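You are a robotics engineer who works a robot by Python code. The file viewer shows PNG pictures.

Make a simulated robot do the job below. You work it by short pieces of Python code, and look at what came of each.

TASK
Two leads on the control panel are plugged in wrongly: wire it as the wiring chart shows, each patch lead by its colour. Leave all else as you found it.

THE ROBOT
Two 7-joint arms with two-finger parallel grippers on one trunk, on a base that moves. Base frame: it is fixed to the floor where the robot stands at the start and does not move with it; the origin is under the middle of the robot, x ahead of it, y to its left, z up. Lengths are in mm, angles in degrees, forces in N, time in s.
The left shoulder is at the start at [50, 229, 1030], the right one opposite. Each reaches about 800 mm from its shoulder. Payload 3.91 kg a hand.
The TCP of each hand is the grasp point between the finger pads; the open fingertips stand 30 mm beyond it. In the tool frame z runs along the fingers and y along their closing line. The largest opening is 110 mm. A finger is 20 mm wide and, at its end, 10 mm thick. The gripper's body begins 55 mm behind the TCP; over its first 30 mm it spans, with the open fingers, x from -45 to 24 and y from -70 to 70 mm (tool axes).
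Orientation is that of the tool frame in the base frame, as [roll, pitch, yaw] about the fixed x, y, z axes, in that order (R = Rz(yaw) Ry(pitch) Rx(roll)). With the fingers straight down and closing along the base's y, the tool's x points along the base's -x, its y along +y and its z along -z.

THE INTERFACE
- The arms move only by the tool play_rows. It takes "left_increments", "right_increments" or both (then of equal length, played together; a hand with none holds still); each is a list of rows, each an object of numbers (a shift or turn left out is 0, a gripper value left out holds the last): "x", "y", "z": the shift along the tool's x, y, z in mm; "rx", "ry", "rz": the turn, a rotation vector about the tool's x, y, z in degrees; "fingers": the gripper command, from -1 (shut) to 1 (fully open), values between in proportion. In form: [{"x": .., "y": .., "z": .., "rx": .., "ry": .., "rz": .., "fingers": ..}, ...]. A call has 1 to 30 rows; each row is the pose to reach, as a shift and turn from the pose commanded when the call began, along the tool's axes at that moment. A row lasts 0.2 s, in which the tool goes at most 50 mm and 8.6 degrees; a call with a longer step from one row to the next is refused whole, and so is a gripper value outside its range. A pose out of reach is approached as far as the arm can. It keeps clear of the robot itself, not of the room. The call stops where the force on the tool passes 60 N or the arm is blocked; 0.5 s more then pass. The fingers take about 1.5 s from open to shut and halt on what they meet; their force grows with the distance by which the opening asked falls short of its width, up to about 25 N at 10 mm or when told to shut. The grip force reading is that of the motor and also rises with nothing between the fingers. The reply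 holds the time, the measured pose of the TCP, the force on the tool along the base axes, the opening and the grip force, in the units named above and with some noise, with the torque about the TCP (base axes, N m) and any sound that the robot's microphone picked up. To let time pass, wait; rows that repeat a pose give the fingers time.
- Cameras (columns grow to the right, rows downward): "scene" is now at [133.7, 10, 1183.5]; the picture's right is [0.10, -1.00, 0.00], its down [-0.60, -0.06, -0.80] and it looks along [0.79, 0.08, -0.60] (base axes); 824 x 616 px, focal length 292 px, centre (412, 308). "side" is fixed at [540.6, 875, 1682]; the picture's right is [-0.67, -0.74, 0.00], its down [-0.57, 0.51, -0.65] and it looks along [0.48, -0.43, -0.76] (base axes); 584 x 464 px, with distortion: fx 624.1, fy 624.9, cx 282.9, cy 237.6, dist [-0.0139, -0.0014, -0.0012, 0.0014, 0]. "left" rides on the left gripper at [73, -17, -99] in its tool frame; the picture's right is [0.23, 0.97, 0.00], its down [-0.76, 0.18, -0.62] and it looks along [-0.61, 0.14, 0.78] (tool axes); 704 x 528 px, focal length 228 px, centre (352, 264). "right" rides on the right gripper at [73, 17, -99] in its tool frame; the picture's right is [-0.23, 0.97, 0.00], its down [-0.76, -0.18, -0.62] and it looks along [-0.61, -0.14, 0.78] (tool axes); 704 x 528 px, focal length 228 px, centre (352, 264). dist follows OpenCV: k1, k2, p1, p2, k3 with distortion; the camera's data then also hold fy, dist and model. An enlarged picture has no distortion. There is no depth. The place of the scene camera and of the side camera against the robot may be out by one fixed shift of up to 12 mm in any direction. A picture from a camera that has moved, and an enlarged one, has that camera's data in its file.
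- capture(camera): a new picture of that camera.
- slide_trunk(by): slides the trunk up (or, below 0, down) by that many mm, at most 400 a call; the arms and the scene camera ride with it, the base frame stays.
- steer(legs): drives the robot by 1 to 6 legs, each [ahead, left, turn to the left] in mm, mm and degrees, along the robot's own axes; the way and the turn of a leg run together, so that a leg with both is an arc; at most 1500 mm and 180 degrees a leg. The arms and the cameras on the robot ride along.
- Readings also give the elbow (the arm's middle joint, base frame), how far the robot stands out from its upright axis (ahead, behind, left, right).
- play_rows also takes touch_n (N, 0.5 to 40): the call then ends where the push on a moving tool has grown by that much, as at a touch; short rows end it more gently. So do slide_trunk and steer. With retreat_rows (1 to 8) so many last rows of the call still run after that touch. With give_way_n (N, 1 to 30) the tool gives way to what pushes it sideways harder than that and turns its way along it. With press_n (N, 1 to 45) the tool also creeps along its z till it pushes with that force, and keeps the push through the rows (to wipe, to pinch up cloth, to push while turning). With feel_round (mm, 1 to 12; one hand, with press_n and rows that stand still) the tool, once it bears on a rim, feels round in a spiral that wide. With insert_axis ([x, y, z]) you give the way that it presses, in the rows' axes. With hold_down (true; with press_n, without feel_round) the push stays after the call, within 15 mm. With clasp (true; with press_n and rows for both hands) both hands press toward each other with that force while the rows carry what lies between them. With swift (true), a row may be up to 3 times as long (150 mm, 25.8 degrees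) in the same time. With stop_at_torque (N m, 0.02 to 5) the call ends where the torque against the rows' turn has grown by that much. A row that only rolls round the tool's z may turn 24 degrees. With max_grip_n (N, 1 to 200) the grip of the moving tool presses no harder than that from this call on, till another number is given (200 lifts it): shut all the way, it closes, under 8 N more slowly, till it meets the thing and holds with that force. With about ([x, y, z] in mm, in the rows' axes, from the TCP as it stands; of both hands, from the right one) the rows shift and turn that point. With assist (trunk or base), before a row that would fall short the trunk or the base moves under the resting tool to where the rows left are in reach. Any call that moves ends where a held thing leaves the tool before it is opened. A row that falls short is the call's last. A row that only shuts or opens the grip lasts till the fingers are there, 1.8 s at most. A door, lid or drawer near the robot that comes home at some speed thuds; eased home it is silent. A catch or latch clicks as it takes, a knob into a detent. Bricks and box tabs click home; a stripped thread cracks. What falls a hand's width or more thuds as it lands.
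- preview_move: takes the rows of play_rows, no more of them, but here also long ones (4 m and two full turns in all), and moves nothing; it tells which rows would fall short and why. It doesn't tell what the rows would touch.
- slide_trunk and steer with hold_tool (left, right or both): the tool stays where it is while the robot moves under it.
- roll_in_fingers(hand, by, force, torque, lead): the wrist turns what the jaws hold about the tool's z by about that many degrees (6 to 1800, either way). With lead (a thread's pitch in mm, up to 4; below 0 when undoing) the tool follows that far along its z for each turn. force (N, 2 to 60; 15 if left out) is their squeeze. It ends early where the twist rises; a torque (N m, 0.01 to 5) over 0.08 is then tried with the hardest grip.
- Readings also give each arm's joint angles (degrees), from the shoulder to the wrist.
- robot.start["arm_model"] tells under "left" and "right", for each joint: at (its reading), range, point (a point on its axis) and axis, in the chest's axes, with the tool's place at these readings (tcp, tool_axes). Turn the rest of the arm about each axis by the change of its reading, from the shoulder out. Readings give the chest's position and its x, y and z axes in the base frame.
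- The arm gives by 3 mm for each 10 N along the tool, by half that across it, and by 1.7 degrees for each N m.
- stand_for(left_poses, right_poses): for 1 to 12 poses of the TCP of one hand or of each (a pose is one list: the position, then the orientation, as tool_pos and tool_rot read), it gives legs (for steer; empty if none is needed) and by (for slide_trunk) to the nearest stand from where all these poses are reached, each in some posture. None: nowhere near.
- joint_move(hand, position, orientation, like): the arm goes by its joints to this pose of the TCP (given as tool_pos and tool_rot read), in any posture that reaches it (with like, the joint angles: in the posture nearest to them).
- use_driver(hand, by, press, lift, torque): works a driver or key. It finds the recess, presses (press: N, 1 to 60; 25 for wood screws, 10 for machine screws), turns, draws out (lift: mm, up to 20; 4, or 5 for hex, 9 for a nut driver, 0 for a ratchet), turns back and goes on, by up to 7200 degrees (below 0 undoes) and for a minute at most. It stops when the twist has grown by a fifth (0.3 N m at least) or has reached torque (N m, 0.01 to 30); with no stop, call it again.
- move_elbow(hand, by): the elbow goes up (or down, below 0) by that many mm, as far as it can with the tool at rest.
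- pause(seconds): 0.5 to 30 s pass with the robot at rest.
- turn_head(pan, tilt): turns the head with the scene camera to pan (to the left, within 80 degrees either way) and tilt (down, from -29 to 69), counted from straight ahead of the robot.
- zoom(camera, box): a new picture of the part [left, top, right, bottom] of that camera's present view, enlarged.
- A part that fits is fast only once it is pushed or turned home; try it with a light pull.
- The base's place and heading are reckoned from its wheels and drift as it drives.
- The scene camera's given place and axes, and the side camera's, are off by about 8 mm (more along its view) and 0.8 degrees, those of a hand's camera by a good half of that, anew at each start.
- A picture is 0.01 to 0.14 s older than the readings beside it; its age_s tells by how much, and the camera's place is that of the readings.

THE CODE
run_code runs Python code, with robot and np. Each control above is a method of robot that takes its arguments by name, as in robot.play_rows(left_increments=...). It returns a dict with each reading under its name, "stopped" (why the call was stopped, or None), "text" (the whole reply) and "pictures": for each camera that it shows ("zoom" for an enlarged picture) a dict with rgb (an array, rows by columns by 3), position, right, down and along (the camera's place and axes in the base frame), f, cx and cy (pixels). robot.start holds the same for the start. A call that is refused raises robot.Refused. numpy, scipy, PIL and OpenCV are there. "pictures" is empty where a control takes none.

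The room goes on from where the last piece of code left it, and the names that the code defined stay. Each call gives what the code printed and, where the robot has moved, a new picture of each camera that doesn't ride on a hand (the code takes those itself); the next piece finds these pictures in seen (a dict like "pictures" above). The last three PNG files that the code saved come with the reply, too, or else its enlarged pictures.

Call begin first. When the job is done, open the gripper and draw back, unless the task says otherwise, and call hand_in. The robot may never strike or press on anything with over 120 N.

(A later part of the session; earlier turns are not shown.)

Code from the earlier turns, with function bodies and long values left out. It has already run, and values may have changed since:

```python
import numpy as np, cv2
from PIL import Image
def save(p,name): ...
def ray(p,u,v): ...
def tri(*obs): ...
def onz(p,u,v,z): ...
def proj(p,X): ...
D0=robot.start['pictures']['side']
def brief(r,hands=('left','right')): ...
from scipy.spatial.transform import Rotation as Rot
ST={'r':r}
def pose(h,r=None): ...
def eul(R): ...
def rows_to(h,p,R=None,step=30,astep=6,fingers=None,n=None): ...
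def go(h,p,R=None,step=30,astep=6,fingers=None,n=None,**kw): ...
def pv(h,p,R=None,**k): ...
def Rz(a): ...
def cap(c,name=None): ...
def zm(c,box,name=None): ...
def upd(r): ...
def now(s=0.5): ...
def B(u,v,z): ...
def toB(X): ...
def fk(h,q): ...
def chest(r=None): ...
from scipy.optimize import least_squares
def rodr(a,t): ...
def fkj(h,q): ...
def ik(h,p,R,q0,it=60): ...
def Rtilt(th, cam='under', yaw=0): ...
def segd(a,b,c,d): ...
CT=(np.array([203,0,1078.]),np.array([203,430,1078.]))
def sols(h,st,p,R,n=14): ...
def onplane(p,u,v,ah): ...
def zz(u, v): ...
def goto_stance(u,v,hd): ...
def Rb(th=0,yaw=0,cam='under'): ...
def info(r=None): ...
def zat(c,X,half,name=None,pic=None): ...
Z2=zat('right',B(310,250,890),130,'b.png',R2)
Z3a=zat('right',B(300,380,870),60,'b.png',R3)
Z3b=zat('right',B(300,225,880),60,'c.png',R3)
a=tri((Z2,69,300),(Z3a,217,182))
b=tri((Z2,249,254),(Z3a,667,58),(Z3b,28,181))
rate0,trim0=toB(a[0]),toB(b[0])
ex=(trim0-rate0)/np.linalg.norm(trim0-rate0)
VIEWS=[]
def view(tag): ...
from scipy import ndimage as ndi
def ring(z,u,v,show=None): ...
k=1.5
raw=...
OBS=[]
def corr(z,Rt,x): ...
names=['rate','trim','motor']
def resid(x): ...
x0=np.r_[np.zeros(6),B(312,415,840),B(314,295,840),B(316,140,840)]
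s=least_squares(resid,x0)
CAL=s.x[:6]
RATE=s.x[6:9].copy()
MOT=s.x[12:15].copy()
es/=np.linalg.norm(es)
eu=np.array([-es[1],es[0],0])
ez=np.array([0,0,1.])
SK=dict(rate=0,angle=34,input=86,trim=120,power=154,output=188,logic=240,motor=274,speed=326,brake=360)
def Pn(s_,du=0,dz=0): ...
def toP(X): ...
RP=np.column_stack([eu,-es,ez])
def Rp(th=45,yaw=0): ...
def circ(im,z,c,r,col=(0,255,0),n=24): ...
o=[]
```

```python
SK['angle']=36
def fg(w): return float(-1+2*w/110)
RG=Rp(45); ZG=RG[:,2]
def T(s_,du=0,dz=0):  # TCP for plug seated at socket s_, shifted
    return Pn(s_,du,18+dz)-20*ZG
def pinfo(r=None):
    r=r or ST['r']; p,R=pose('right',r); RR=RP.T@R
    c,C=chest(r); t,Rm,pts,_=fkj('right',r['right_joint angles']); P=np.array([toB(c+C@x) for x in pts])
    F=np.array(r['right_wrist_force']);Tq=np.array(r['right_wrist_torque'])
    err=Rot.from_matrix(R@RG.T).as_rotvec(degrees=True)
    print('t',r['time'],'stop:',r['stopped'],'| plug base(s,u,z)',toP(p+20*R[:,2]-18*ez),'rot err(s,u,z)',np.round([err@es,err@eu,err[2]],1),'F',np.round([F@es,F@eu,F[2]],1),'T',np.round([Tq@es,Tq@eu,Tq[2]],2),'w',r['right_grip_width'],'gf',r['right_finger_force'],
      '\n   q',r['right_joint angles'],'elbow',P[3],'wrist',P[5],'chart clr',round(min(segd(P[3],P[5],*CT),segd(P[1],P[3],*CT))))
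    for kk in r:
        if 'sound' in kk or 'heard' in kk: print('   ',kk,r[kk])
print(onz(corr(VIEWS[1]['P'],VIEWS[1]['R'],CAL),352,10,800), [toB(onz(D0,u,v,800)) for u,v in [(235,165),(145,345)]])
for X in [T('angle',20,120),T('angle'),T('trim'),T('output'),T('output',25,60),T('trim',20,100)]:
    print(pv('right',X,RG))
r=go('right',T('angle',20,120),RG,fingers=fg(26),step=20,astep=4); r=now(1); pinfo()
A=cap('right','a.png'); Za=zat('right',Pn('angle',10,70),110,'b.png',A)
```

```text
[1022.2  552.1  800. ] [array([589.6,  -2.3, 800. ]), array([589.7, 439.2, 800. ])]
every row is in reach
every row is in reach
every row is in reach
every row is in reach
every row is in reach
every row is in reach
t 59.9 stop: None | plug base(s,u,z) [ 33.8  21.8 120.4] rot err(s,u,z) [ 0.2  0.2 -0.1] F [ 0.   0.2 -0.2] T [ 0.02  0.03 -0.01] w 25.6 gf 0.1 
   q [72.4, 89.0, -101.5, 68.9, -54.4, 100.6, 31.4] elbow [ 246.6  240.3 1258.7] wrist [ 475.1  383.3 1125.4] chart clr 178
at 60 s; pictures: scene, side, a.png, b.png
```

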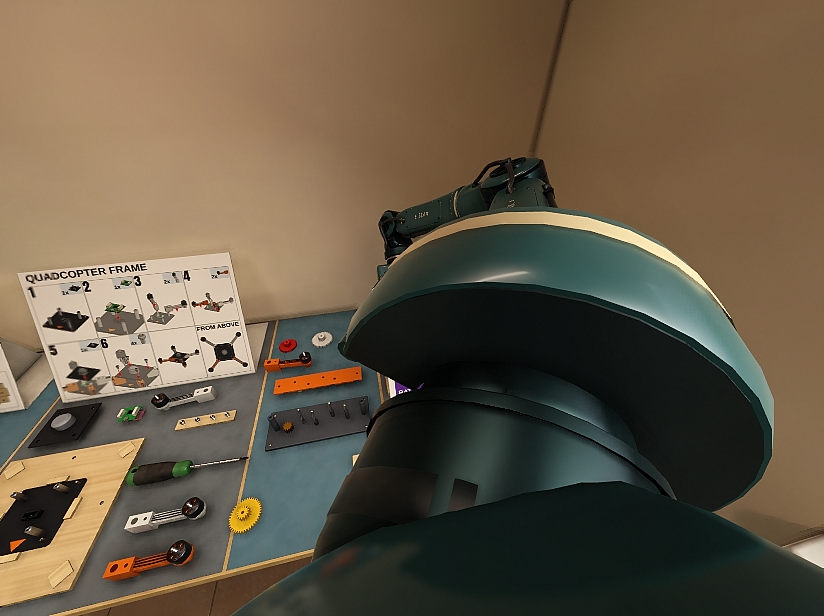

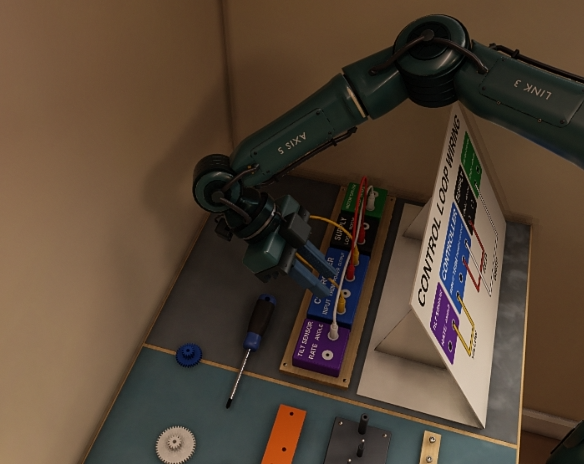

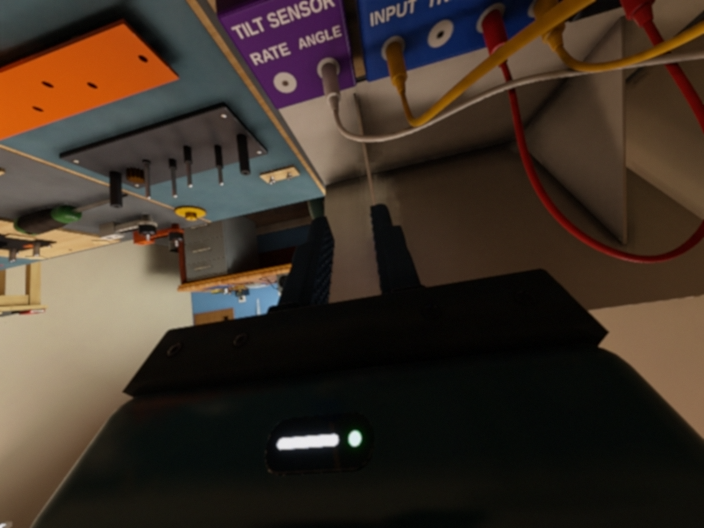

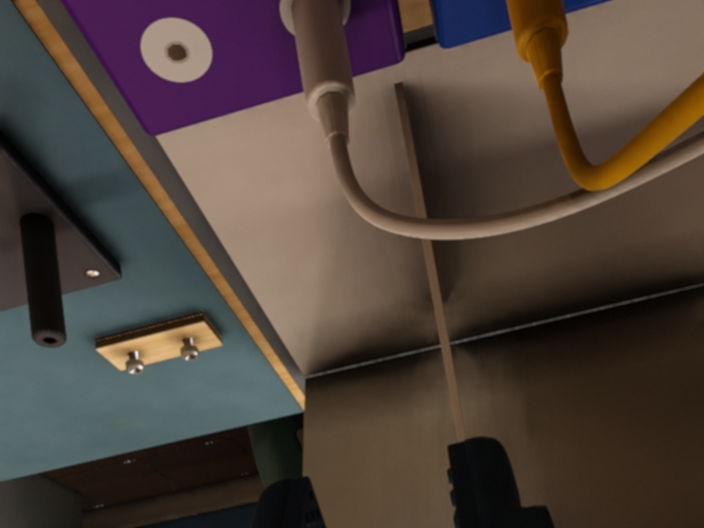

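```python
def bright(z,g=0.6): return (255*(z['rgb']/255.)**g).astype(np.uint8).copy()
def line(im,z,pts,col,closed=False):
    q=np.array([proj(z,x) for x in pts]); cv2.polylines(im,[np.round((q-.5)*8).astype(np.int32)],closed,col,1,cv2.LINE_AA,3)
def fingers_overlay(im,z,col=(0,255,0)):
    p,R=pose('right'); w=ST['r']['right_grip_width']/2
    for sg in (-1,1):
        line(im,z,[p+R@np.array(a) for a in [(10,sg*w,-10),(10,sg*w,30),(-10,sg*w,30),(-10,sg*w,-10)]],col)
        line(im,z,[p+R@np.array(a) for a in [(10,sg*w,30),(10,sg*(w+10),30),(10,sg*(w+10),10)]],col)
p,R=pose('right')
z=zat('right',p+R@[0,0,15],60,None,A); im=bright(z,0.45); fingers_overlay(im,corr(z,R,CAL)); fingers_overlay(im,z,(255,0,0)); Image.fromarray(im).save('a.png')
# side camera: fit a shift from the sockets
Zs=zm('side',[275,260,395,380]); im=bright(Zs); 
e1=proj(Zs,Pn('rate'));print(e1)
fingers_overlay(im,Zs)
for n in SK: circ(im,Zs,Pn(n),9,(0,255,255))
Image.fromarray(im).save('b.png')
```

```text
[232.5 403.1]
at 60 s; pictures: a.png, b.png
```

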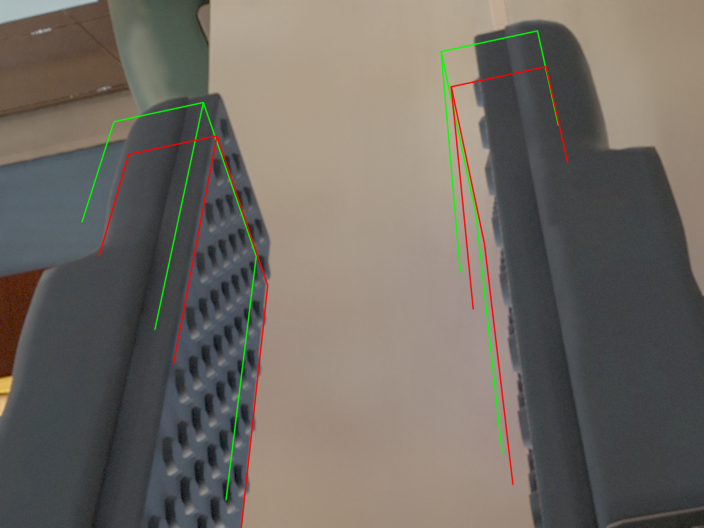

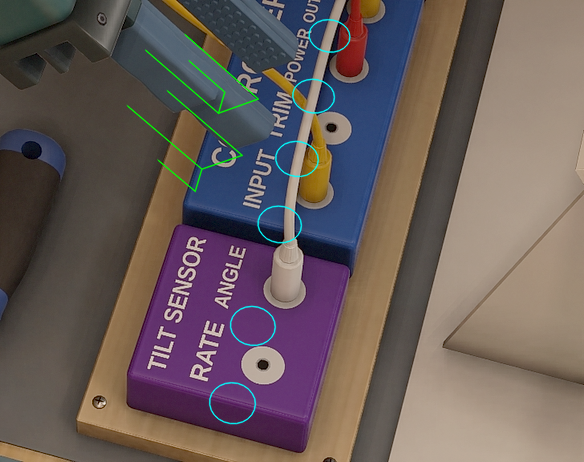

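```python
VIEWS.append(dict(tag='e',p=p,R=R,P=A,zs=[Za])); e=ring(Za,177,51); print(e); OBS.append(('rate',4,Za,e[0],e[1]))
ZF=z; pF,RF=p.copy(),R.copy()
def resid2(x):
    zc=corr(ZF,RF,x); out=[]
    for sg,(u,v) in ((-1,(218,93)),(1,(475,36))):
        X=pF+RF@np.array([10,sg*(12.8+x[15]),30]); o,d=ray(zc,u,v); e=X-o; e=RF.T@(e-d*(e@d)); out+=list(e/[1.0,0.3,1.0])
    return np.r_[resid(x),out,(x[15]-1)/1]
s2=least_squares(resid2,np.r_[s.x,1]); CAL=s2.x[:6]; print(CAL.round(2),s2.x[15],np.abs(s2.fun).max(),s2.fun[-7:].round(1))
print(np.sqrt(np.diag(np.linalg.inv(s2.jac.T@s2.jac))).round(2))
for i,n in enumerate(names): print(n,toP(s2.x[6+3*i:][:3]))
```

```text
(176.36763763427734, 50.06925964355469, 62.194091796875, 73.72917938232422)
[-3.28 -2.06 -0.85 -0.04 -0.46  0.31] 1.068933960158829 1.3030398957228488 [-0.1 -0.2 -0.  -0.1 -0.2 -0.   0.1]
[0.92 0.43 0.81 0.12 0.19 0.13 1.09 0.54 1.15 1.03 0.73 1.67 1.   1.32
 1.84 0.22]
rate [-2.2 -0.5  0.2]
trim [118.3  -1.3  -0.4]
motor [273.4  -1.9  -0.7]
at 60 s; pictures: none, as the robot has not moved
```

```python
RATE=s2.x[6:9].copy(); MOT=s2.x[12:15].copy(); es=MOT-RATE; es[2]=0; print(np.linalg.norm(es)); es/=np.linalg.norm(es); eu=np.array([-es[1],es[0],0]); RATE[2]=837.9
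RP=np.column_stack([eu,-es,ez]); RG=Rp(45); ZG=RG[:,2]
def look(focus,half=75,n='a.png',side='b.png',shalf=55,socks=True):
    p,R=pose('right'); A=cap('right'); z=corr(zat('right',focus,half,None,A),R,CAL); im=bright(z,0.55)
    if socks:
        for k in SK:
            if (Pn(k)-z['position'])@z['along']>20: circ(im,z,Pn(k),9,(0,255,255))
    Image.fromarray(im).save(n)
    u,v=proj(D0,focus)+[6,-8]
    zs=zm('side',[u-shalf,v-shalf*.8,u+shalf,v+shalf*.8]); Image.fromarray(bright(zs,0.6)).save(side)
    Image.fromarray(bright(A,0.6)).save('c.png')
    return z,zs
r=go('right',T('angle',25,70),RG,step=8,touch_n=5); pinfo()
r=go('right',T('angle',22,28),RG,step=6,touch_n=5); r=now(1); pinfo()
z,zs=look(Pn('angle',5,25))
```

```text
275.60581689596535
t 62.4 stop: None | plug base(s,u,z) [38.4 23.  69.8] rot err(s,u,z) [-0.1  0.  -0. ] F [-0.2 -0.6  0.1] T [0.02 0.03 0.02] w 25.6 gf 0.0 
   q [65.8, 82.9, -104.8, 61.5, -50.1, 95.2, 25.3] elbow [ 257.1  266.2 1241.8] wrist [ 478.1  382.9 1074.6] chart clr 163
t 65.6 stop: None | plug base(s,u,z) [34.  21.5 28.1] rot err(s,u,z) [-0.  -0.   0.1] F [ 0.1 -0.2  0.1] T [-0.01 -0.   -0.01] w 25.6 gf 0.0 
   q [59.5, 77.0, -106.2, 54.9, -45.9, 91.0, 20.6] elbow [ 262.6  289.9 1220.3] wrist [ 476.1  385.7 1031.5] chart clr 146
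at 66 s; pictures: scene, side, a.png, b.png, c.png
```

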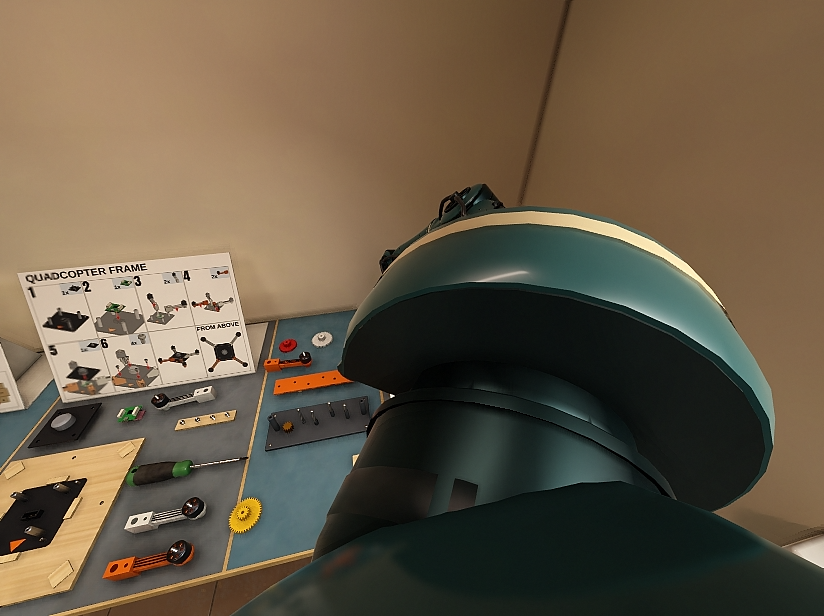

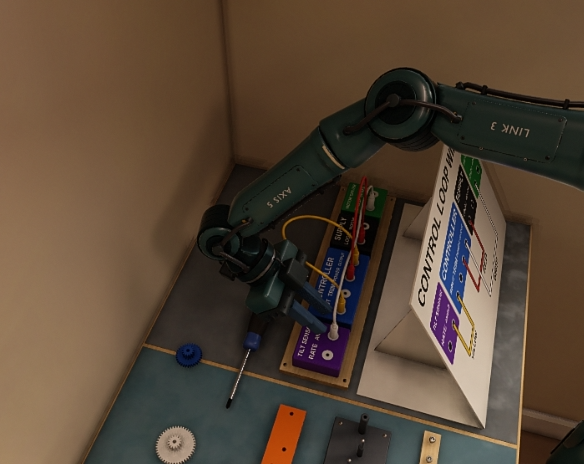

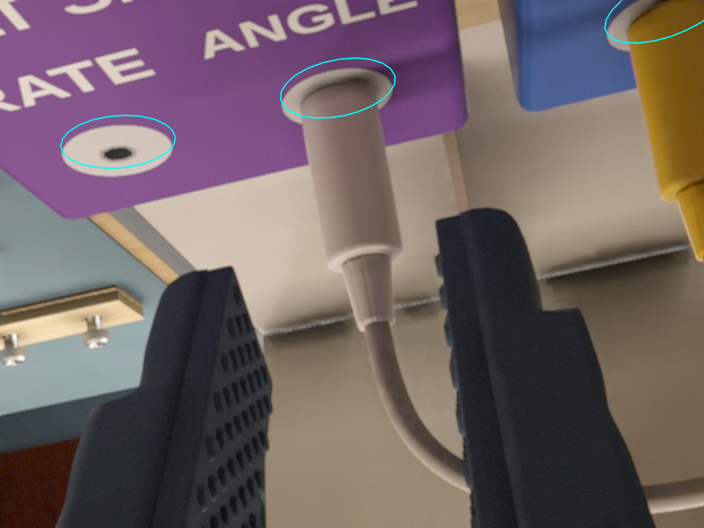

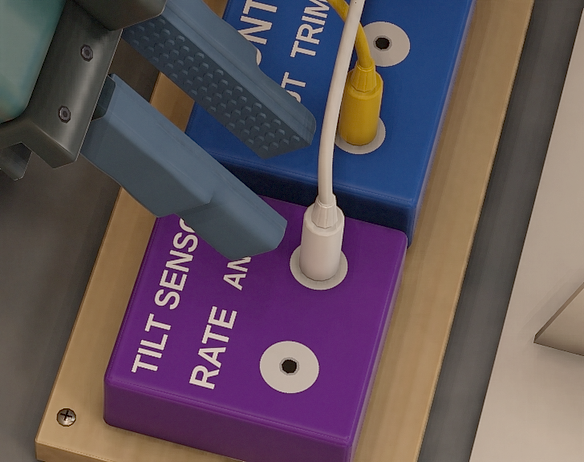

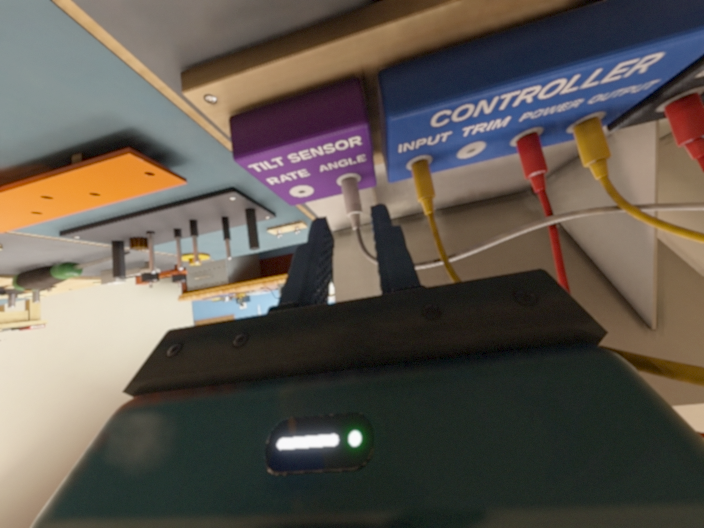

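```python
def mask(rgb,c):
    h=cv2.cvtColor(rgb,cv2.COLOR_RGB2HSV).astype(int);H,S,V=h[...,0],h[...,1],h[...,2]
    m={'y':(H>=14)&(H<=28)&(S>200)&(V>50),'r':((H<=5)|(H>=172))&(S>170)&(V>35)}[c]
    return ndi.binary_dilation(m,iterations=1)
g=np.stack(np.meshgrid(np.arange(40,290,3.),np.arange(-40,200,3.),np.arange(35,220,3.),indexing='ij'),-1).reshape(-1,3)
W=RATE+g@np.array([es,eu,ez])
def carve(views,c):
    ok=np.ones(len(W),bool)
    for z in views:
        d=W-z['position'];dep=d@z['along'];u=z['cx']+z['f']*(d@z['right'])/dep;v=z['cy']+z['f']*(d@z['down'])/dep
        m=mask(z['rgb'],c);ui,vi=u.astype(int),v.astype(int);ins=(dep>10)&(ui>=0)&(vi>=0)&(ui<m.shape[1])&(vi<m.shape[0])
        o=np.zeros(len(W),bool);o[ins]=m[vi[ins],ui[ins]];ok&=o
    return g[ok]
vs=[corr(VIEWS[i]['P'],VIEWS[i]['R'],CAL) for i in (0,1,2)]
for c in 'yr':
    q=carve(vs,c); print(c,len(q))
    for lo in range(35,220,15):
        m=(q[:,2]>=lo)&(q[:,2]<lo+15)
        if m.any():
            a=q[m]; mid=137 if c=='y' else 197
            print(lo,[ (b.mean(0).round().tolist(),len(b)) for b in (a[a[:,0]<mid],a[a[:,0]>=mid]) if len(b)])
```

```text
y 446
35 [([89.0, 9.0, 39.0], 28), ([186.0, 5.0, 37.0], 17)]
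50 [([79.0, 18.0, 60.0], 2), ([186.0, 22.0, 58.0], 11)]
65 [([80.0, 22.0, 66.0], 2), ([189.0, 24.0, 72.0], 26)]
80 [([103.0, 85.0, 90.0], 20), ([187.0, 34.0, 86.0], 39)]
95 [([109.0, 92.0, 102.0], 104), ([169.0, 77.0, 103.0], 60)]
110 [([115.0, 99.0, 115.0], 84), ([151.0, 105.0, 113.0], 41)]
125 [([110.0, 97.0, 126.0], 6)]
170 [([121.0, 107.0, 178.0], 4)]
185 [([121.0, 107.0, 186.0], 2)]
r 262
35 [([153.0, 7.0, 39.0], 24), ([234.0, 6.0, 40.0], 56)]
50 [([151.0, 11.0, 53.0], 1), ([231.0, 9.0, 50.0], 3)]
65 [([242.0, 2.0, 74.0], 6)]
80 [([241.0, 5.0, 83.0], 3)]
95 [([247.0, -1.0, 101.0], 1)]
110 [([243.0, 5.0, 114.0], 3)]
125 [([155.0, 3.0, 133.0], 5), ([241.0, 6.0, 133.0], 7)]
140 [([159.0, 5.0, 147.0], 19)]
155 [([169.0, 4.0, 162.0], 39), ([211.0, -4.0, 167.0], 1)]
170 [([183.0, 6.0, 176.0], 56), ([204.0, 5.0, 178.0], 26)]
185 [([193.0, 11.0, 186.0], 6), ([201.0, 12.0, 186.0], 6)]
at 66 s; pictures: none, as the robot has not moved
```

```python
def mv(X,R=None,step=6,touch=6,settle=1.0,fix=True,**kw):
    R=RG if R is None else R
    r=go('right',X,R,step=step,astep=3,**({'touch_n':touch} if touch else {}),**kw)
    if r['stopped']: print('STOPPED',r['stopped']); pinfo(); return r
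    r=now(settle)
    if fix and np.linalg.norm(pose('right')[0]-X)>0.7:
        r=go('right',X,R,**({'touch_n':touch} if touch else {}))
        if r['stopped']: print('STOPPED',r['stopped']); pinfo(); return r
        r=now(settle)
    pinfo(); return r
r=mv(T('angle',0,1),step=4)
z,zs=look(Pn('angle',5,20))
```

```text
t 70.5 stop: None | plug base(s,u,z) [35.3 -0.4  2.3] rot err(s,u,z) [-0.1  0.  -0.4] F [-0.2  0.7 -0.1] T [-0.01  0.02  0.04] w 25.6 gf 0.1 
   q [55.6, 77.0, -106.8, 58.6, -43.9, 85.1, 20.9] elbow [ 260.7  286.7 1215.3] wrist [ 453.6  382.1 1005.3] chart clr 135
at 70 s; pictures: scene, side, a.png, b.png, c.png
```

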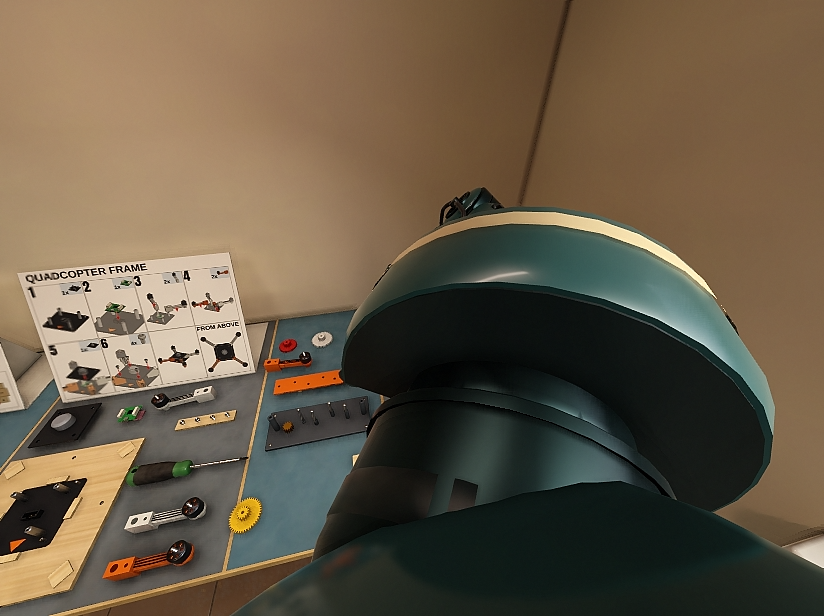

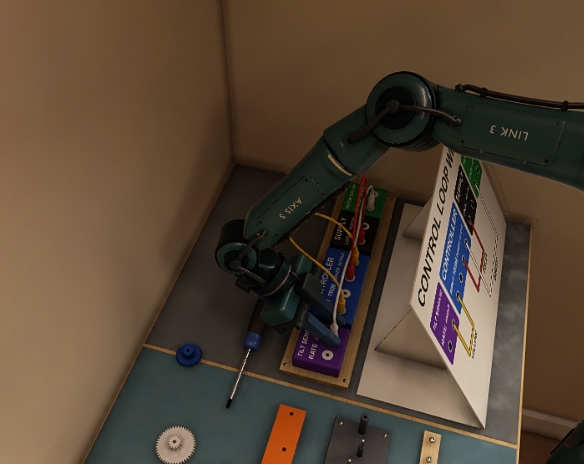

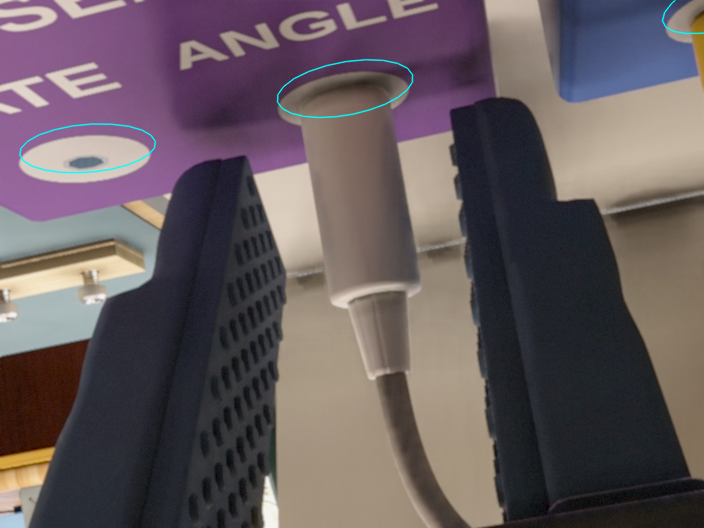

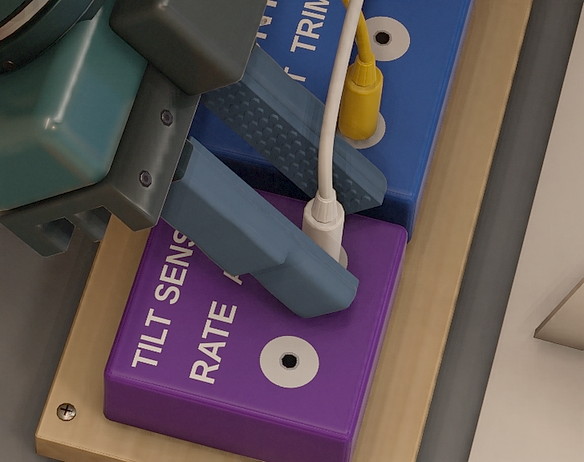

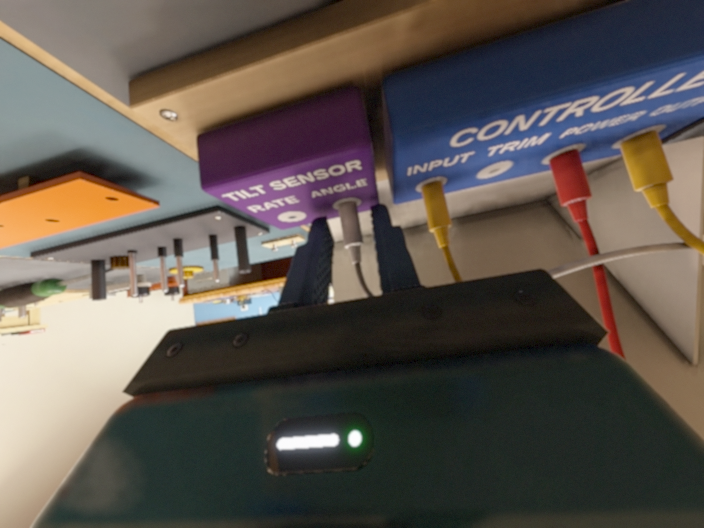

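```python
RATE[2]+=1.2
r=mv(T('angle',0,0),fix=False)
r=upd(robot.play_rows(right_increments=[{'fingers':-1}])); r=now(1); pinfo()
SEAT_W=pose('right')
zW,zsW=look(Pn('angle',5,12))
```

```text
t 72.0 stop: None | plug base(s,u,z) [36.6  0.5  0.2] rot err(s,u,z) [ 0.3 -0.1  0.1] F [-0.7  0.4 -0.4] T [0.02 0.01 0.  ] w 25.6 gf 0.2 
   q [55.8, 77.1, -106.8, 58.9, -44.6, 84.7, 20.9] elbow [ 260.7  286.4 1215.9] wrist [ 453.2  383.1 1006.1] chart clr 136
t 73.8 stop: None | plug base(s,u,z) [35.6  1.2 -0.6] rot err(s,u,z) [0.3 0.  0.1] F [-1.7  0.   0.7] T [-0.01  0.06  0.02] w 10.4 gf 24.8 
   q [55.7, 77.1, -106.8, 58.9, -44.5, 84.7, 20.8] elbow [ 260.7  286.4 1215.8] wrist [ 453.1  382.7 1005.7] chart clr 136
at 74 s; pictures: scene, side, a.png, b.png, c.png
```

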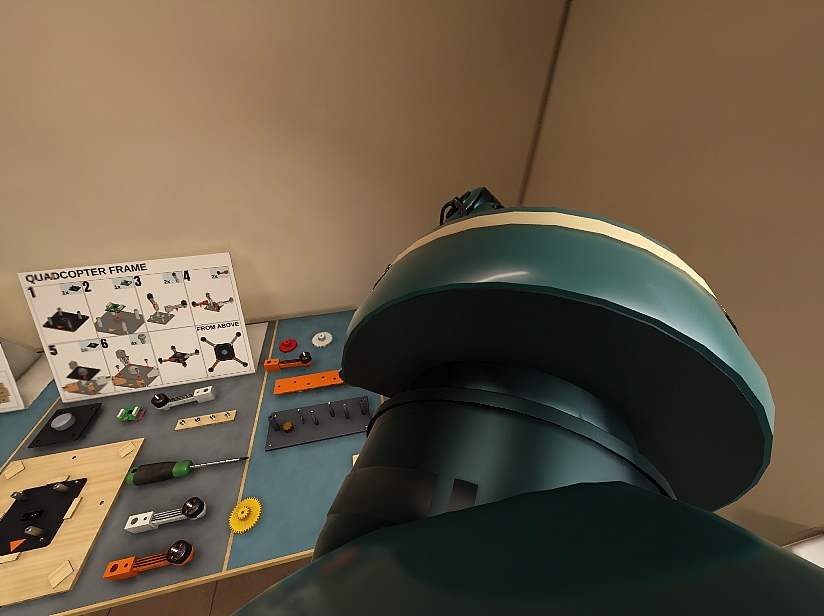

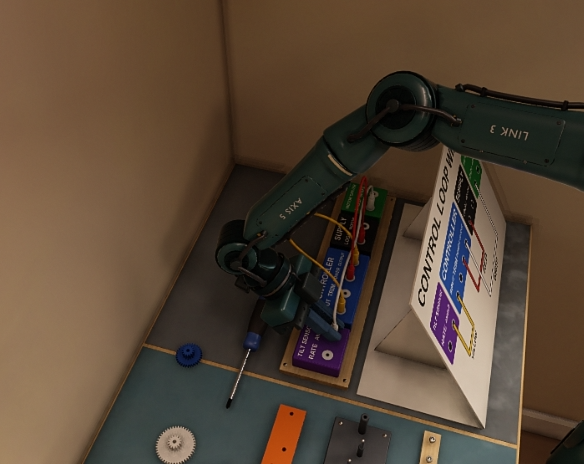

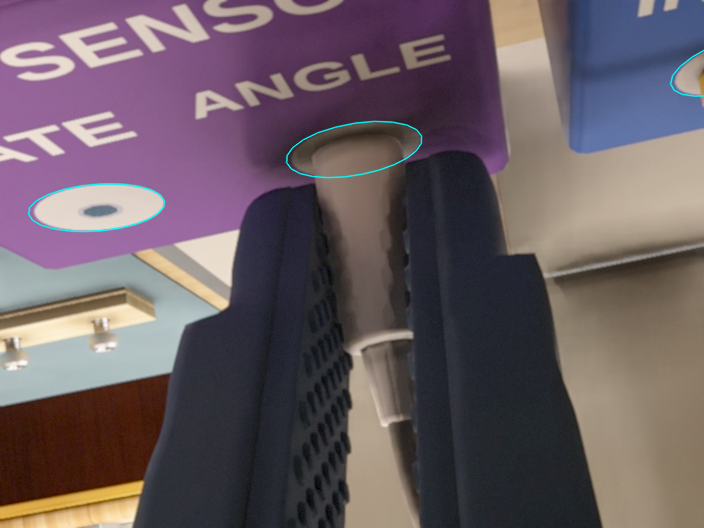

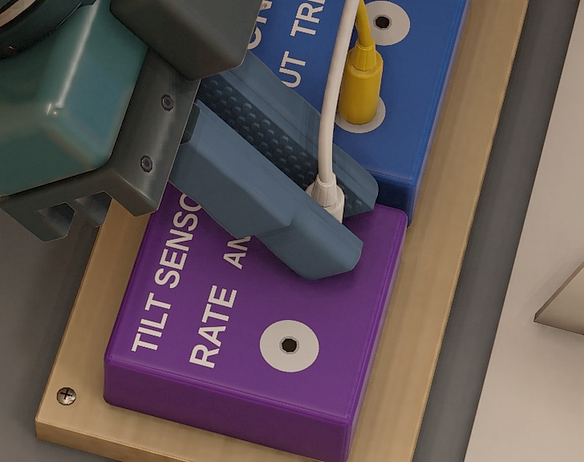

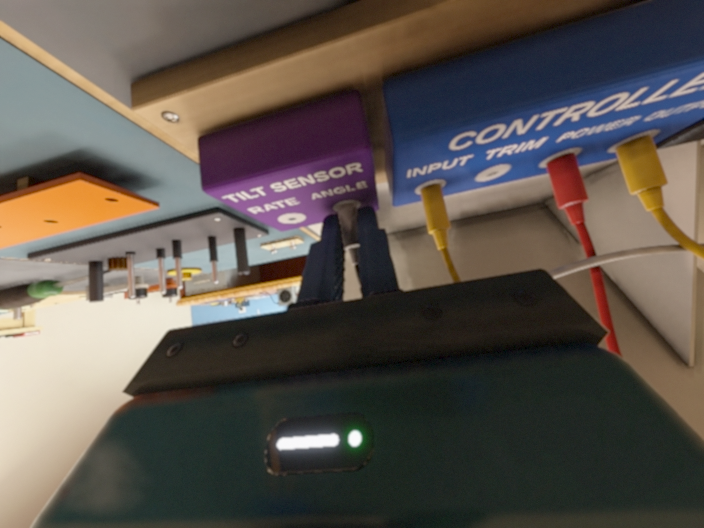

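```python
def rel(ds=0,du=0,dz=0,n=None,step=3,fingers=None,**kw):
    d=RG.T@(es*ds+eu*du+ez*dz)
    n=n or int(max(1,np.ceil(np.linalg.norm(d)/step)))
    rows=[dict(x=float(d[0]*i/n),y=float(d[1]*i/n),z=float(d[2]*i/n),**({} if fingers is None else {'fingers':fingers})) for i in range(1,n+1)]
    return upd(robot.play_rows(right_increments=rows,**kw))
def short(r=None):
    r=r or ST['r']; p,R=pose('right',r);F=np.array(r['right_wrist_force'])
    print(r['time'],r['stopped'],toP(p+20*R[:,2]-18*ez),'F',np.round([F@es,F@eu,F[2]],1),'w',r['right_grip_width'],[ (k,r[k]) for k in r if 'sound' in k or 'hear' in k])
for i in range(6):
    r=rel(dz=4,step=1.5,touch_n=25); short()
    if r['stopped']: break
print(r['text'])
z,zs=look(Pn('angle',5,20))
```

```text
74.6 None [35.5  1.2 -0.6] F [-0.9 -0.7 -9. ] w 10.4 []
75.6 None [36.5  0.8  6.6] F [-0.4  0.7 -3.1] w 10.4 []
76.5 None [37.3 -0.6 10.9] F [-0.4 -0.  -0.2] w 10.4 [('heard', 'pop')]
77.4 None [37.  -1.  14.2] F [ 0.2 -0.6 -0.2] w 10.4 []
78.3 None [37.   0.9 18.2] F [-0.3 -0.1 -0.2] w 10.4 []
79.4 None [38.7  0.3 23.9] F [ 0.3 -0.8  0.4] w 10.4 []
time: 79.4
left_tool_pos: [-70.1, 655.7, 1335.7]
left_tool_rot: [180.0, 0.1, -109.7]
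left_wrist_force: [0.5, 0.1, -0.4]
left_wrist_torque: [-0.01, 0.01, 0.03]
left_grip_width: 109.9
left_finger_force: 0.1
left_joint angles: [-7.2, 133.9, 15.0, 87.7, 133.4, -95.1, -11.4]
left_elbow: [-97.1, 358.3, 1485.5]
right_tool_pos: [878.7, 499.9, 895.2]
right_tool_rot: [179.9, 44.6, 32.2]
right_wrist_force: [-0.5, -0.7, 0.4]
right_wrist_torque: [-0.04, 0.0, -0.04]
right_grip_width: 10.4
right_finger_force: 25.1
right_joint angles: [58.5, 80.8, -105.4, 63.5, -47.2, 86.6, 23.8]
right_elbow: [882.1, 377.5, 1228.2]
right joints allow a turn about the tool's z of: [150.0, -190.0]
trunk travel left (down, up): [-490.0, 13.0]
robot x, y, heading: [348.5, 265.3, 90.6]
stands out: [441.0, 295.0, 516.0, 699.0]
chest position: [350.0, 268.2, 1270.8]
chest axes: [[-0.008, 1.0, 0.0], [-1.0, -0.008, 0.0], [0.0, 0.0, 1.0]]
head pan, tilt: [-70.0, 39.9]
at 79 s; pictures: scene, side, a.png, b.png, c.png
```

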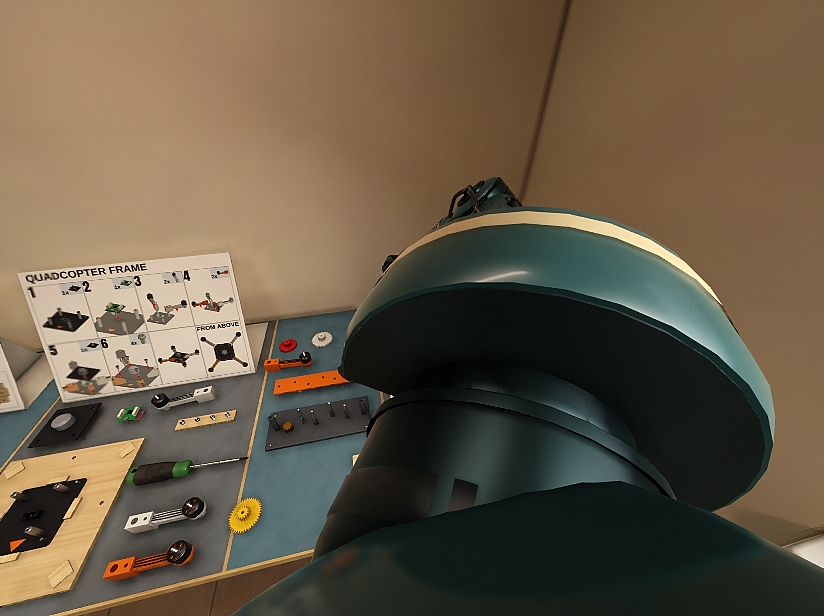

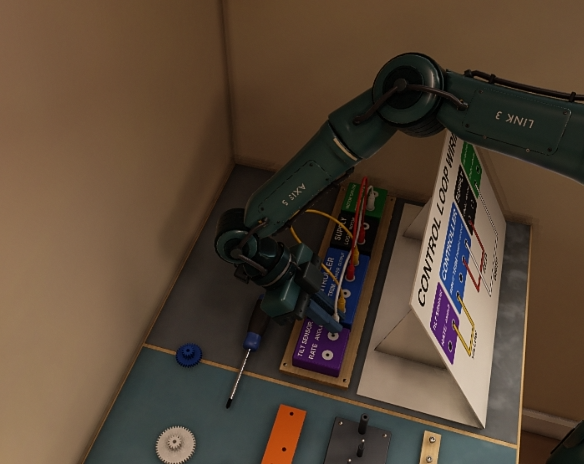

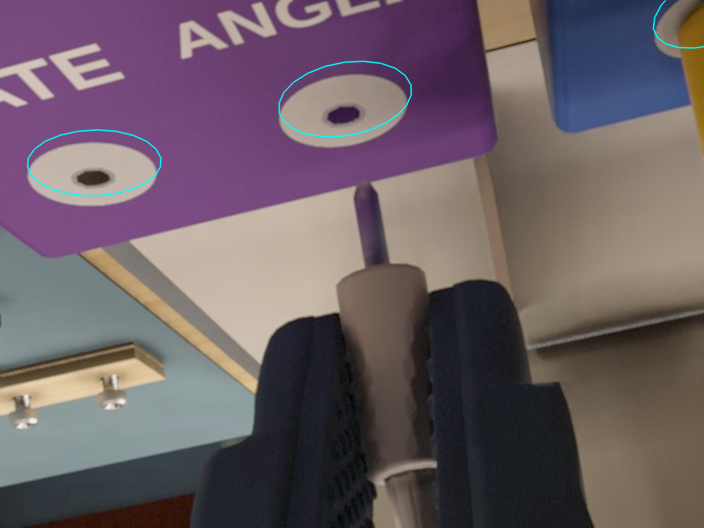

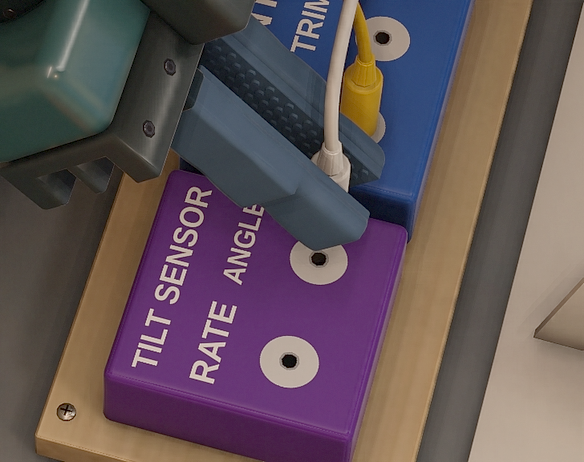

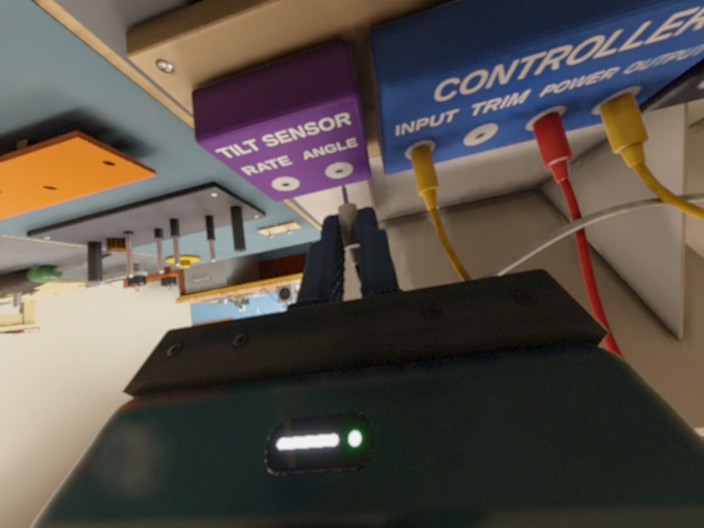

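```python
def Ty(s_,du=0,dz=0,yaw=0,th=45):
    R=Rp(th,yaw); return Pn(s_,du,18+dz)-20*R[:,2],R
X,R=Ty(40,0,45,35); print(pv('right',X,R))
r=mv(X,R,step=4,touch=6,fix=False)
X,R=Ty(55,0,75,35); r=mv(X,R,step=4,touch=5,fix=False)
z,zs=look(Pn(90,10,60),half=150,shalf=90,socks=False)
```

```text
every row is in reach
t 83.2 stop: None | plug base(s,u,z) [39.  -1.1 44.5] rot err(s,u,z) [ 0.   0.3 35. ] F [-0.4 -0.8  0.7] T [0.01 0.03 0.05] w 10.4 gf 25.1 
   q [67.9, 78.1, -107.3, 73.4, -70.6, 95.0, 12.7] elbow [ 265.1  288.5 1235. ] wrist [ 425.4  463.4 1050.3] chart clr 150
t 86.4 stop: None | plug base(s,u,z) [55.1  0.4 76. ] rot err(s,u,z) [-0.1 -0.2 35.1] F [-0.2 -0.3  0.6] T [-0.01  0.02  0.02] w 10.4 gf 24.7 
   q [70.6, 83.2, -105.4, 77.6, -72.9, 99.5, 13.5] elbow [ 258.3  265.3 1248.1] wrist [ 427.7  449.  1080.7] chart clr 160
at 86 s; pictures: scene, side, a.png, b.png, c.png
```

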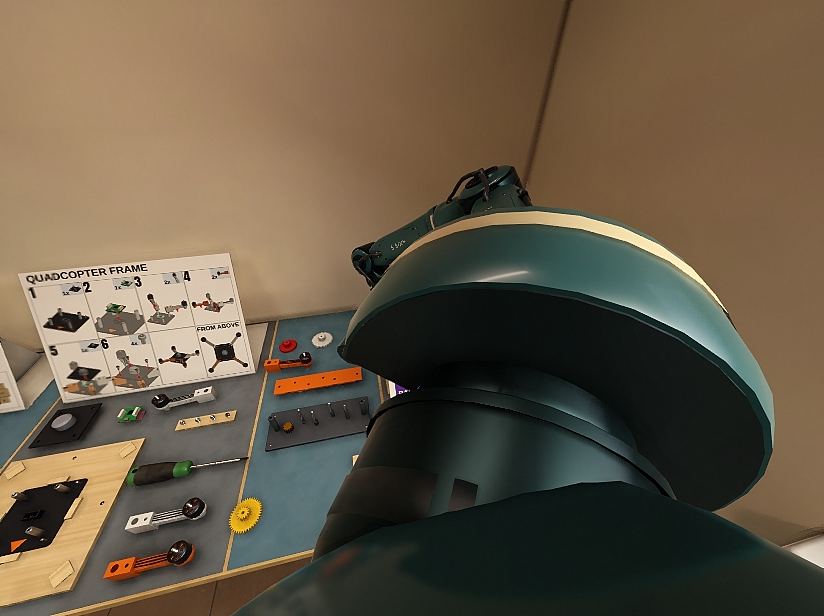

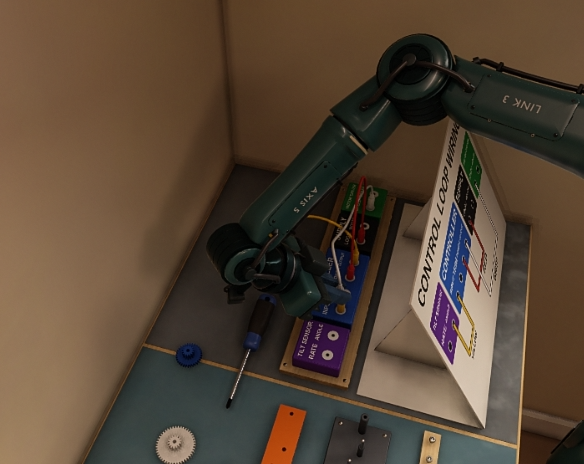

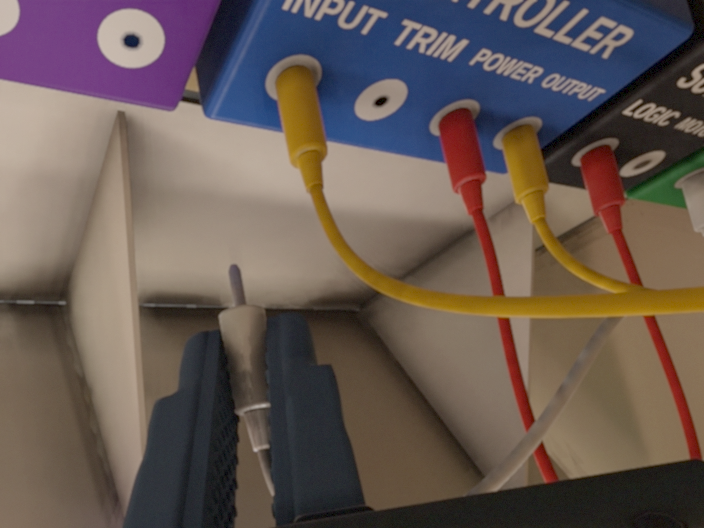

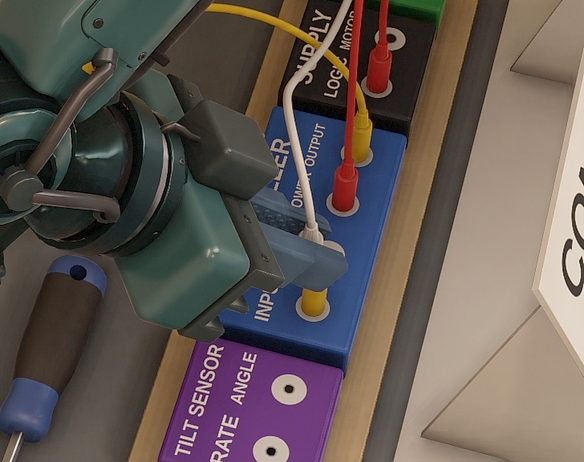

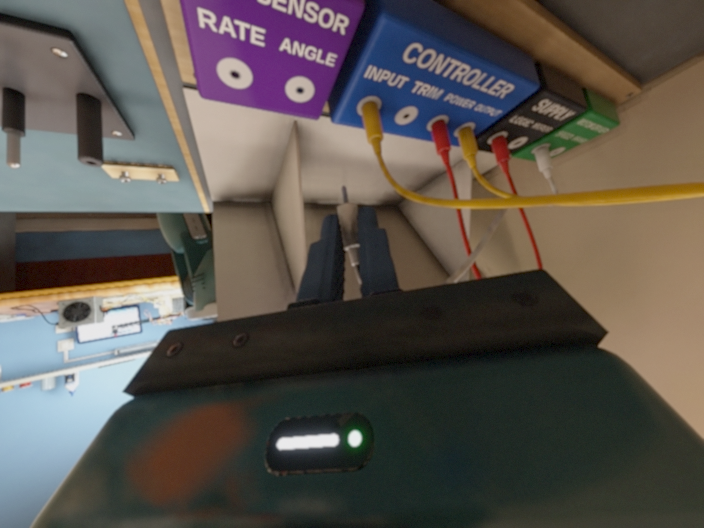

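```python
X,R=Ty(100,3,100,30); r=mv(X,R,step=5,touch=5,fix=False,settle=.5)
X,R=Ty(120,3,100,0); r=mv(X,R,step=5,touch=5,fix=False,settle=.5)
r=mv(T('trim',0,55),step=4,touch=5,fix=False)
z,zs=look(Pn(120,5,40),half=130,shalf=90)
```

```text
t 89.5 stop: None | plug base(s,u,z) [99.   3.4 97.3] rot err(s,u,z) [ 0.2 -0.  30. ] F [-0.5  0.2  0.5] T [-0.01 -0.   -0.02] w 10.4 gf 24.6 
   q [70.7, 91.1, -104.0, 79.0, -72.6, 101.4, 11.9] elbow [ 241.9  228.7 1262.6] wrist [ 437.   393.2 1103.6] chart clr 168
t 92.4 stop: None | plug base(s,u,z) [120.7   3.4 101.1] rot err(s,u,z) [-0.3  0.1 -0. ] F [-0.1 -0.2 -0.5] T [ 0.01 -0.04  0.01] w 10.4 gf 25.1 
   q [67.7, 97.0, -105.8, 70.4, -54.2, 97.5, 21.3] elbow [ 225.4  202.7 1270. ] wrist [ 458.9  297.8 1106.1] chart clr 170
t 96.2 stop: None | plug base(s,u,z) [119.5  -2.1  54.8] rot err(s,u,z) [ 0.1 -0.  -0. ] F [-0.2  0.  -0.3] T [-0.01 -0.02  0.02] w 10.4 gf 24.9 
   q [62.8, 91.6, -110.9, 66.2, -49.2, 90.0, 16.7] elbow [ 238.7  224.  1257. ] wrist [ 454.   298.  1060.6] chart clr 156
at 96 s; pictures: scene, side, a.png, b.png, c.png
```

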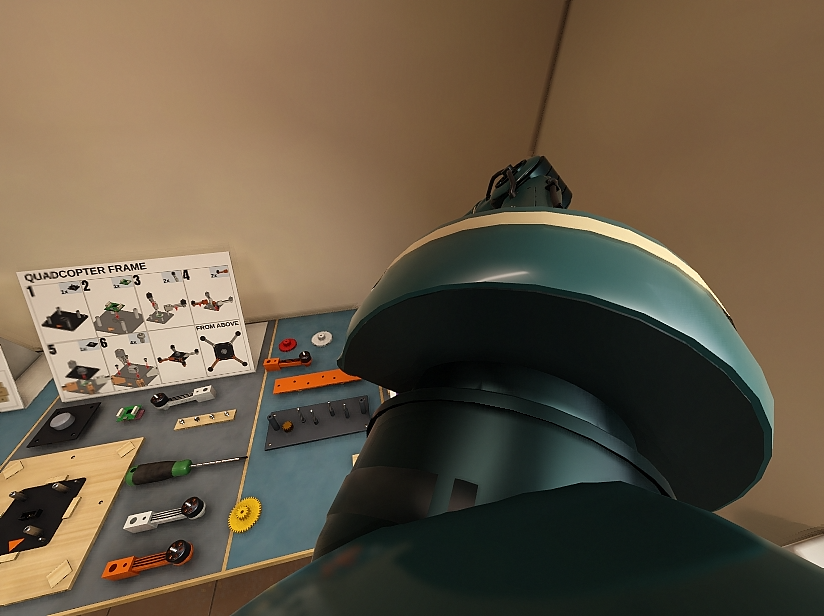

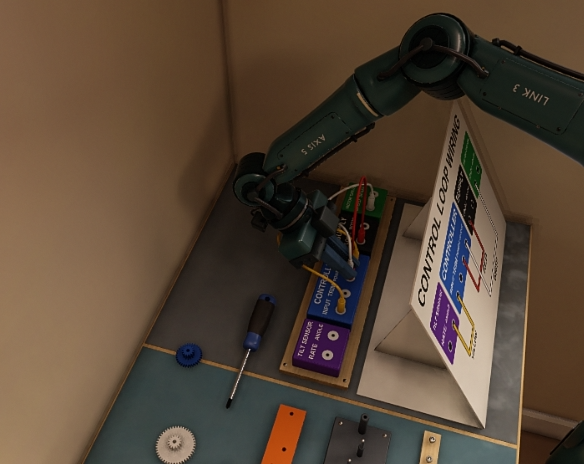

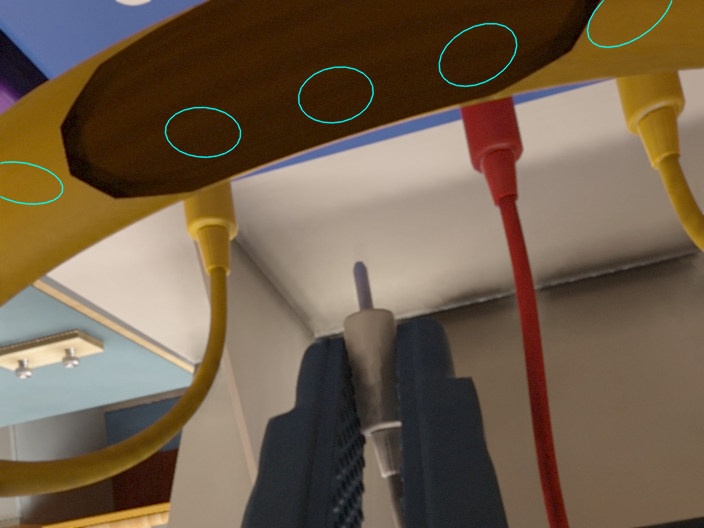

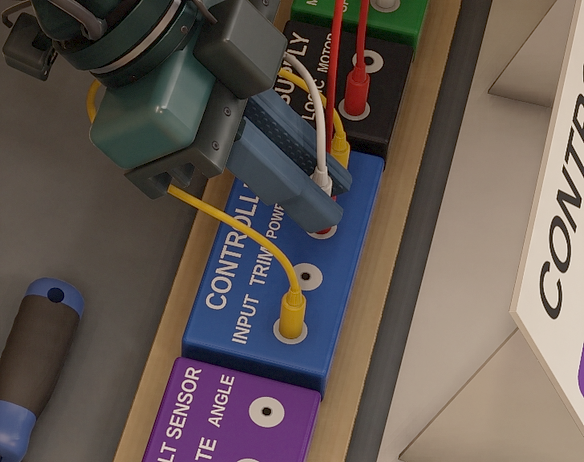

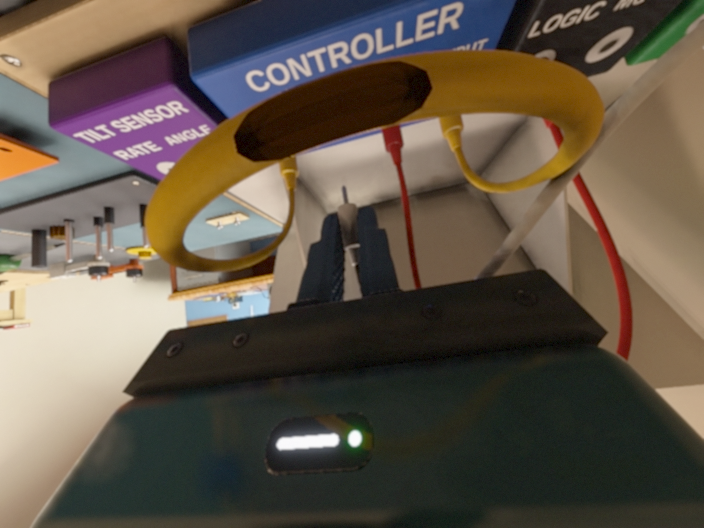

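```python
r=mv(T('trim',0.5,19),step=4,touch=5)
z,zs=look(Pn(120,0,12),half=75,shalf=50)
```

```text
t 101.0 stop: None | plug base(s,u,z) [119.8  -0.7  18.7] rot err(s,u,z) [-0.  -0.1  0. ] F [ 0.  -0.1 -0.4] T [ 0.01 -0.01  0.02] w 10.4 gf 24.7 
   q [56.0, 84.4, -113.3, 58.7, -42.5, 85.6, 11.2] elbow [ 252.2  251.8 1241.1] wrist [ 456.1  299.5 1025.4] chart clr 148
at 101 s; pictures: scene, side, a.png, b.png, c.png
```

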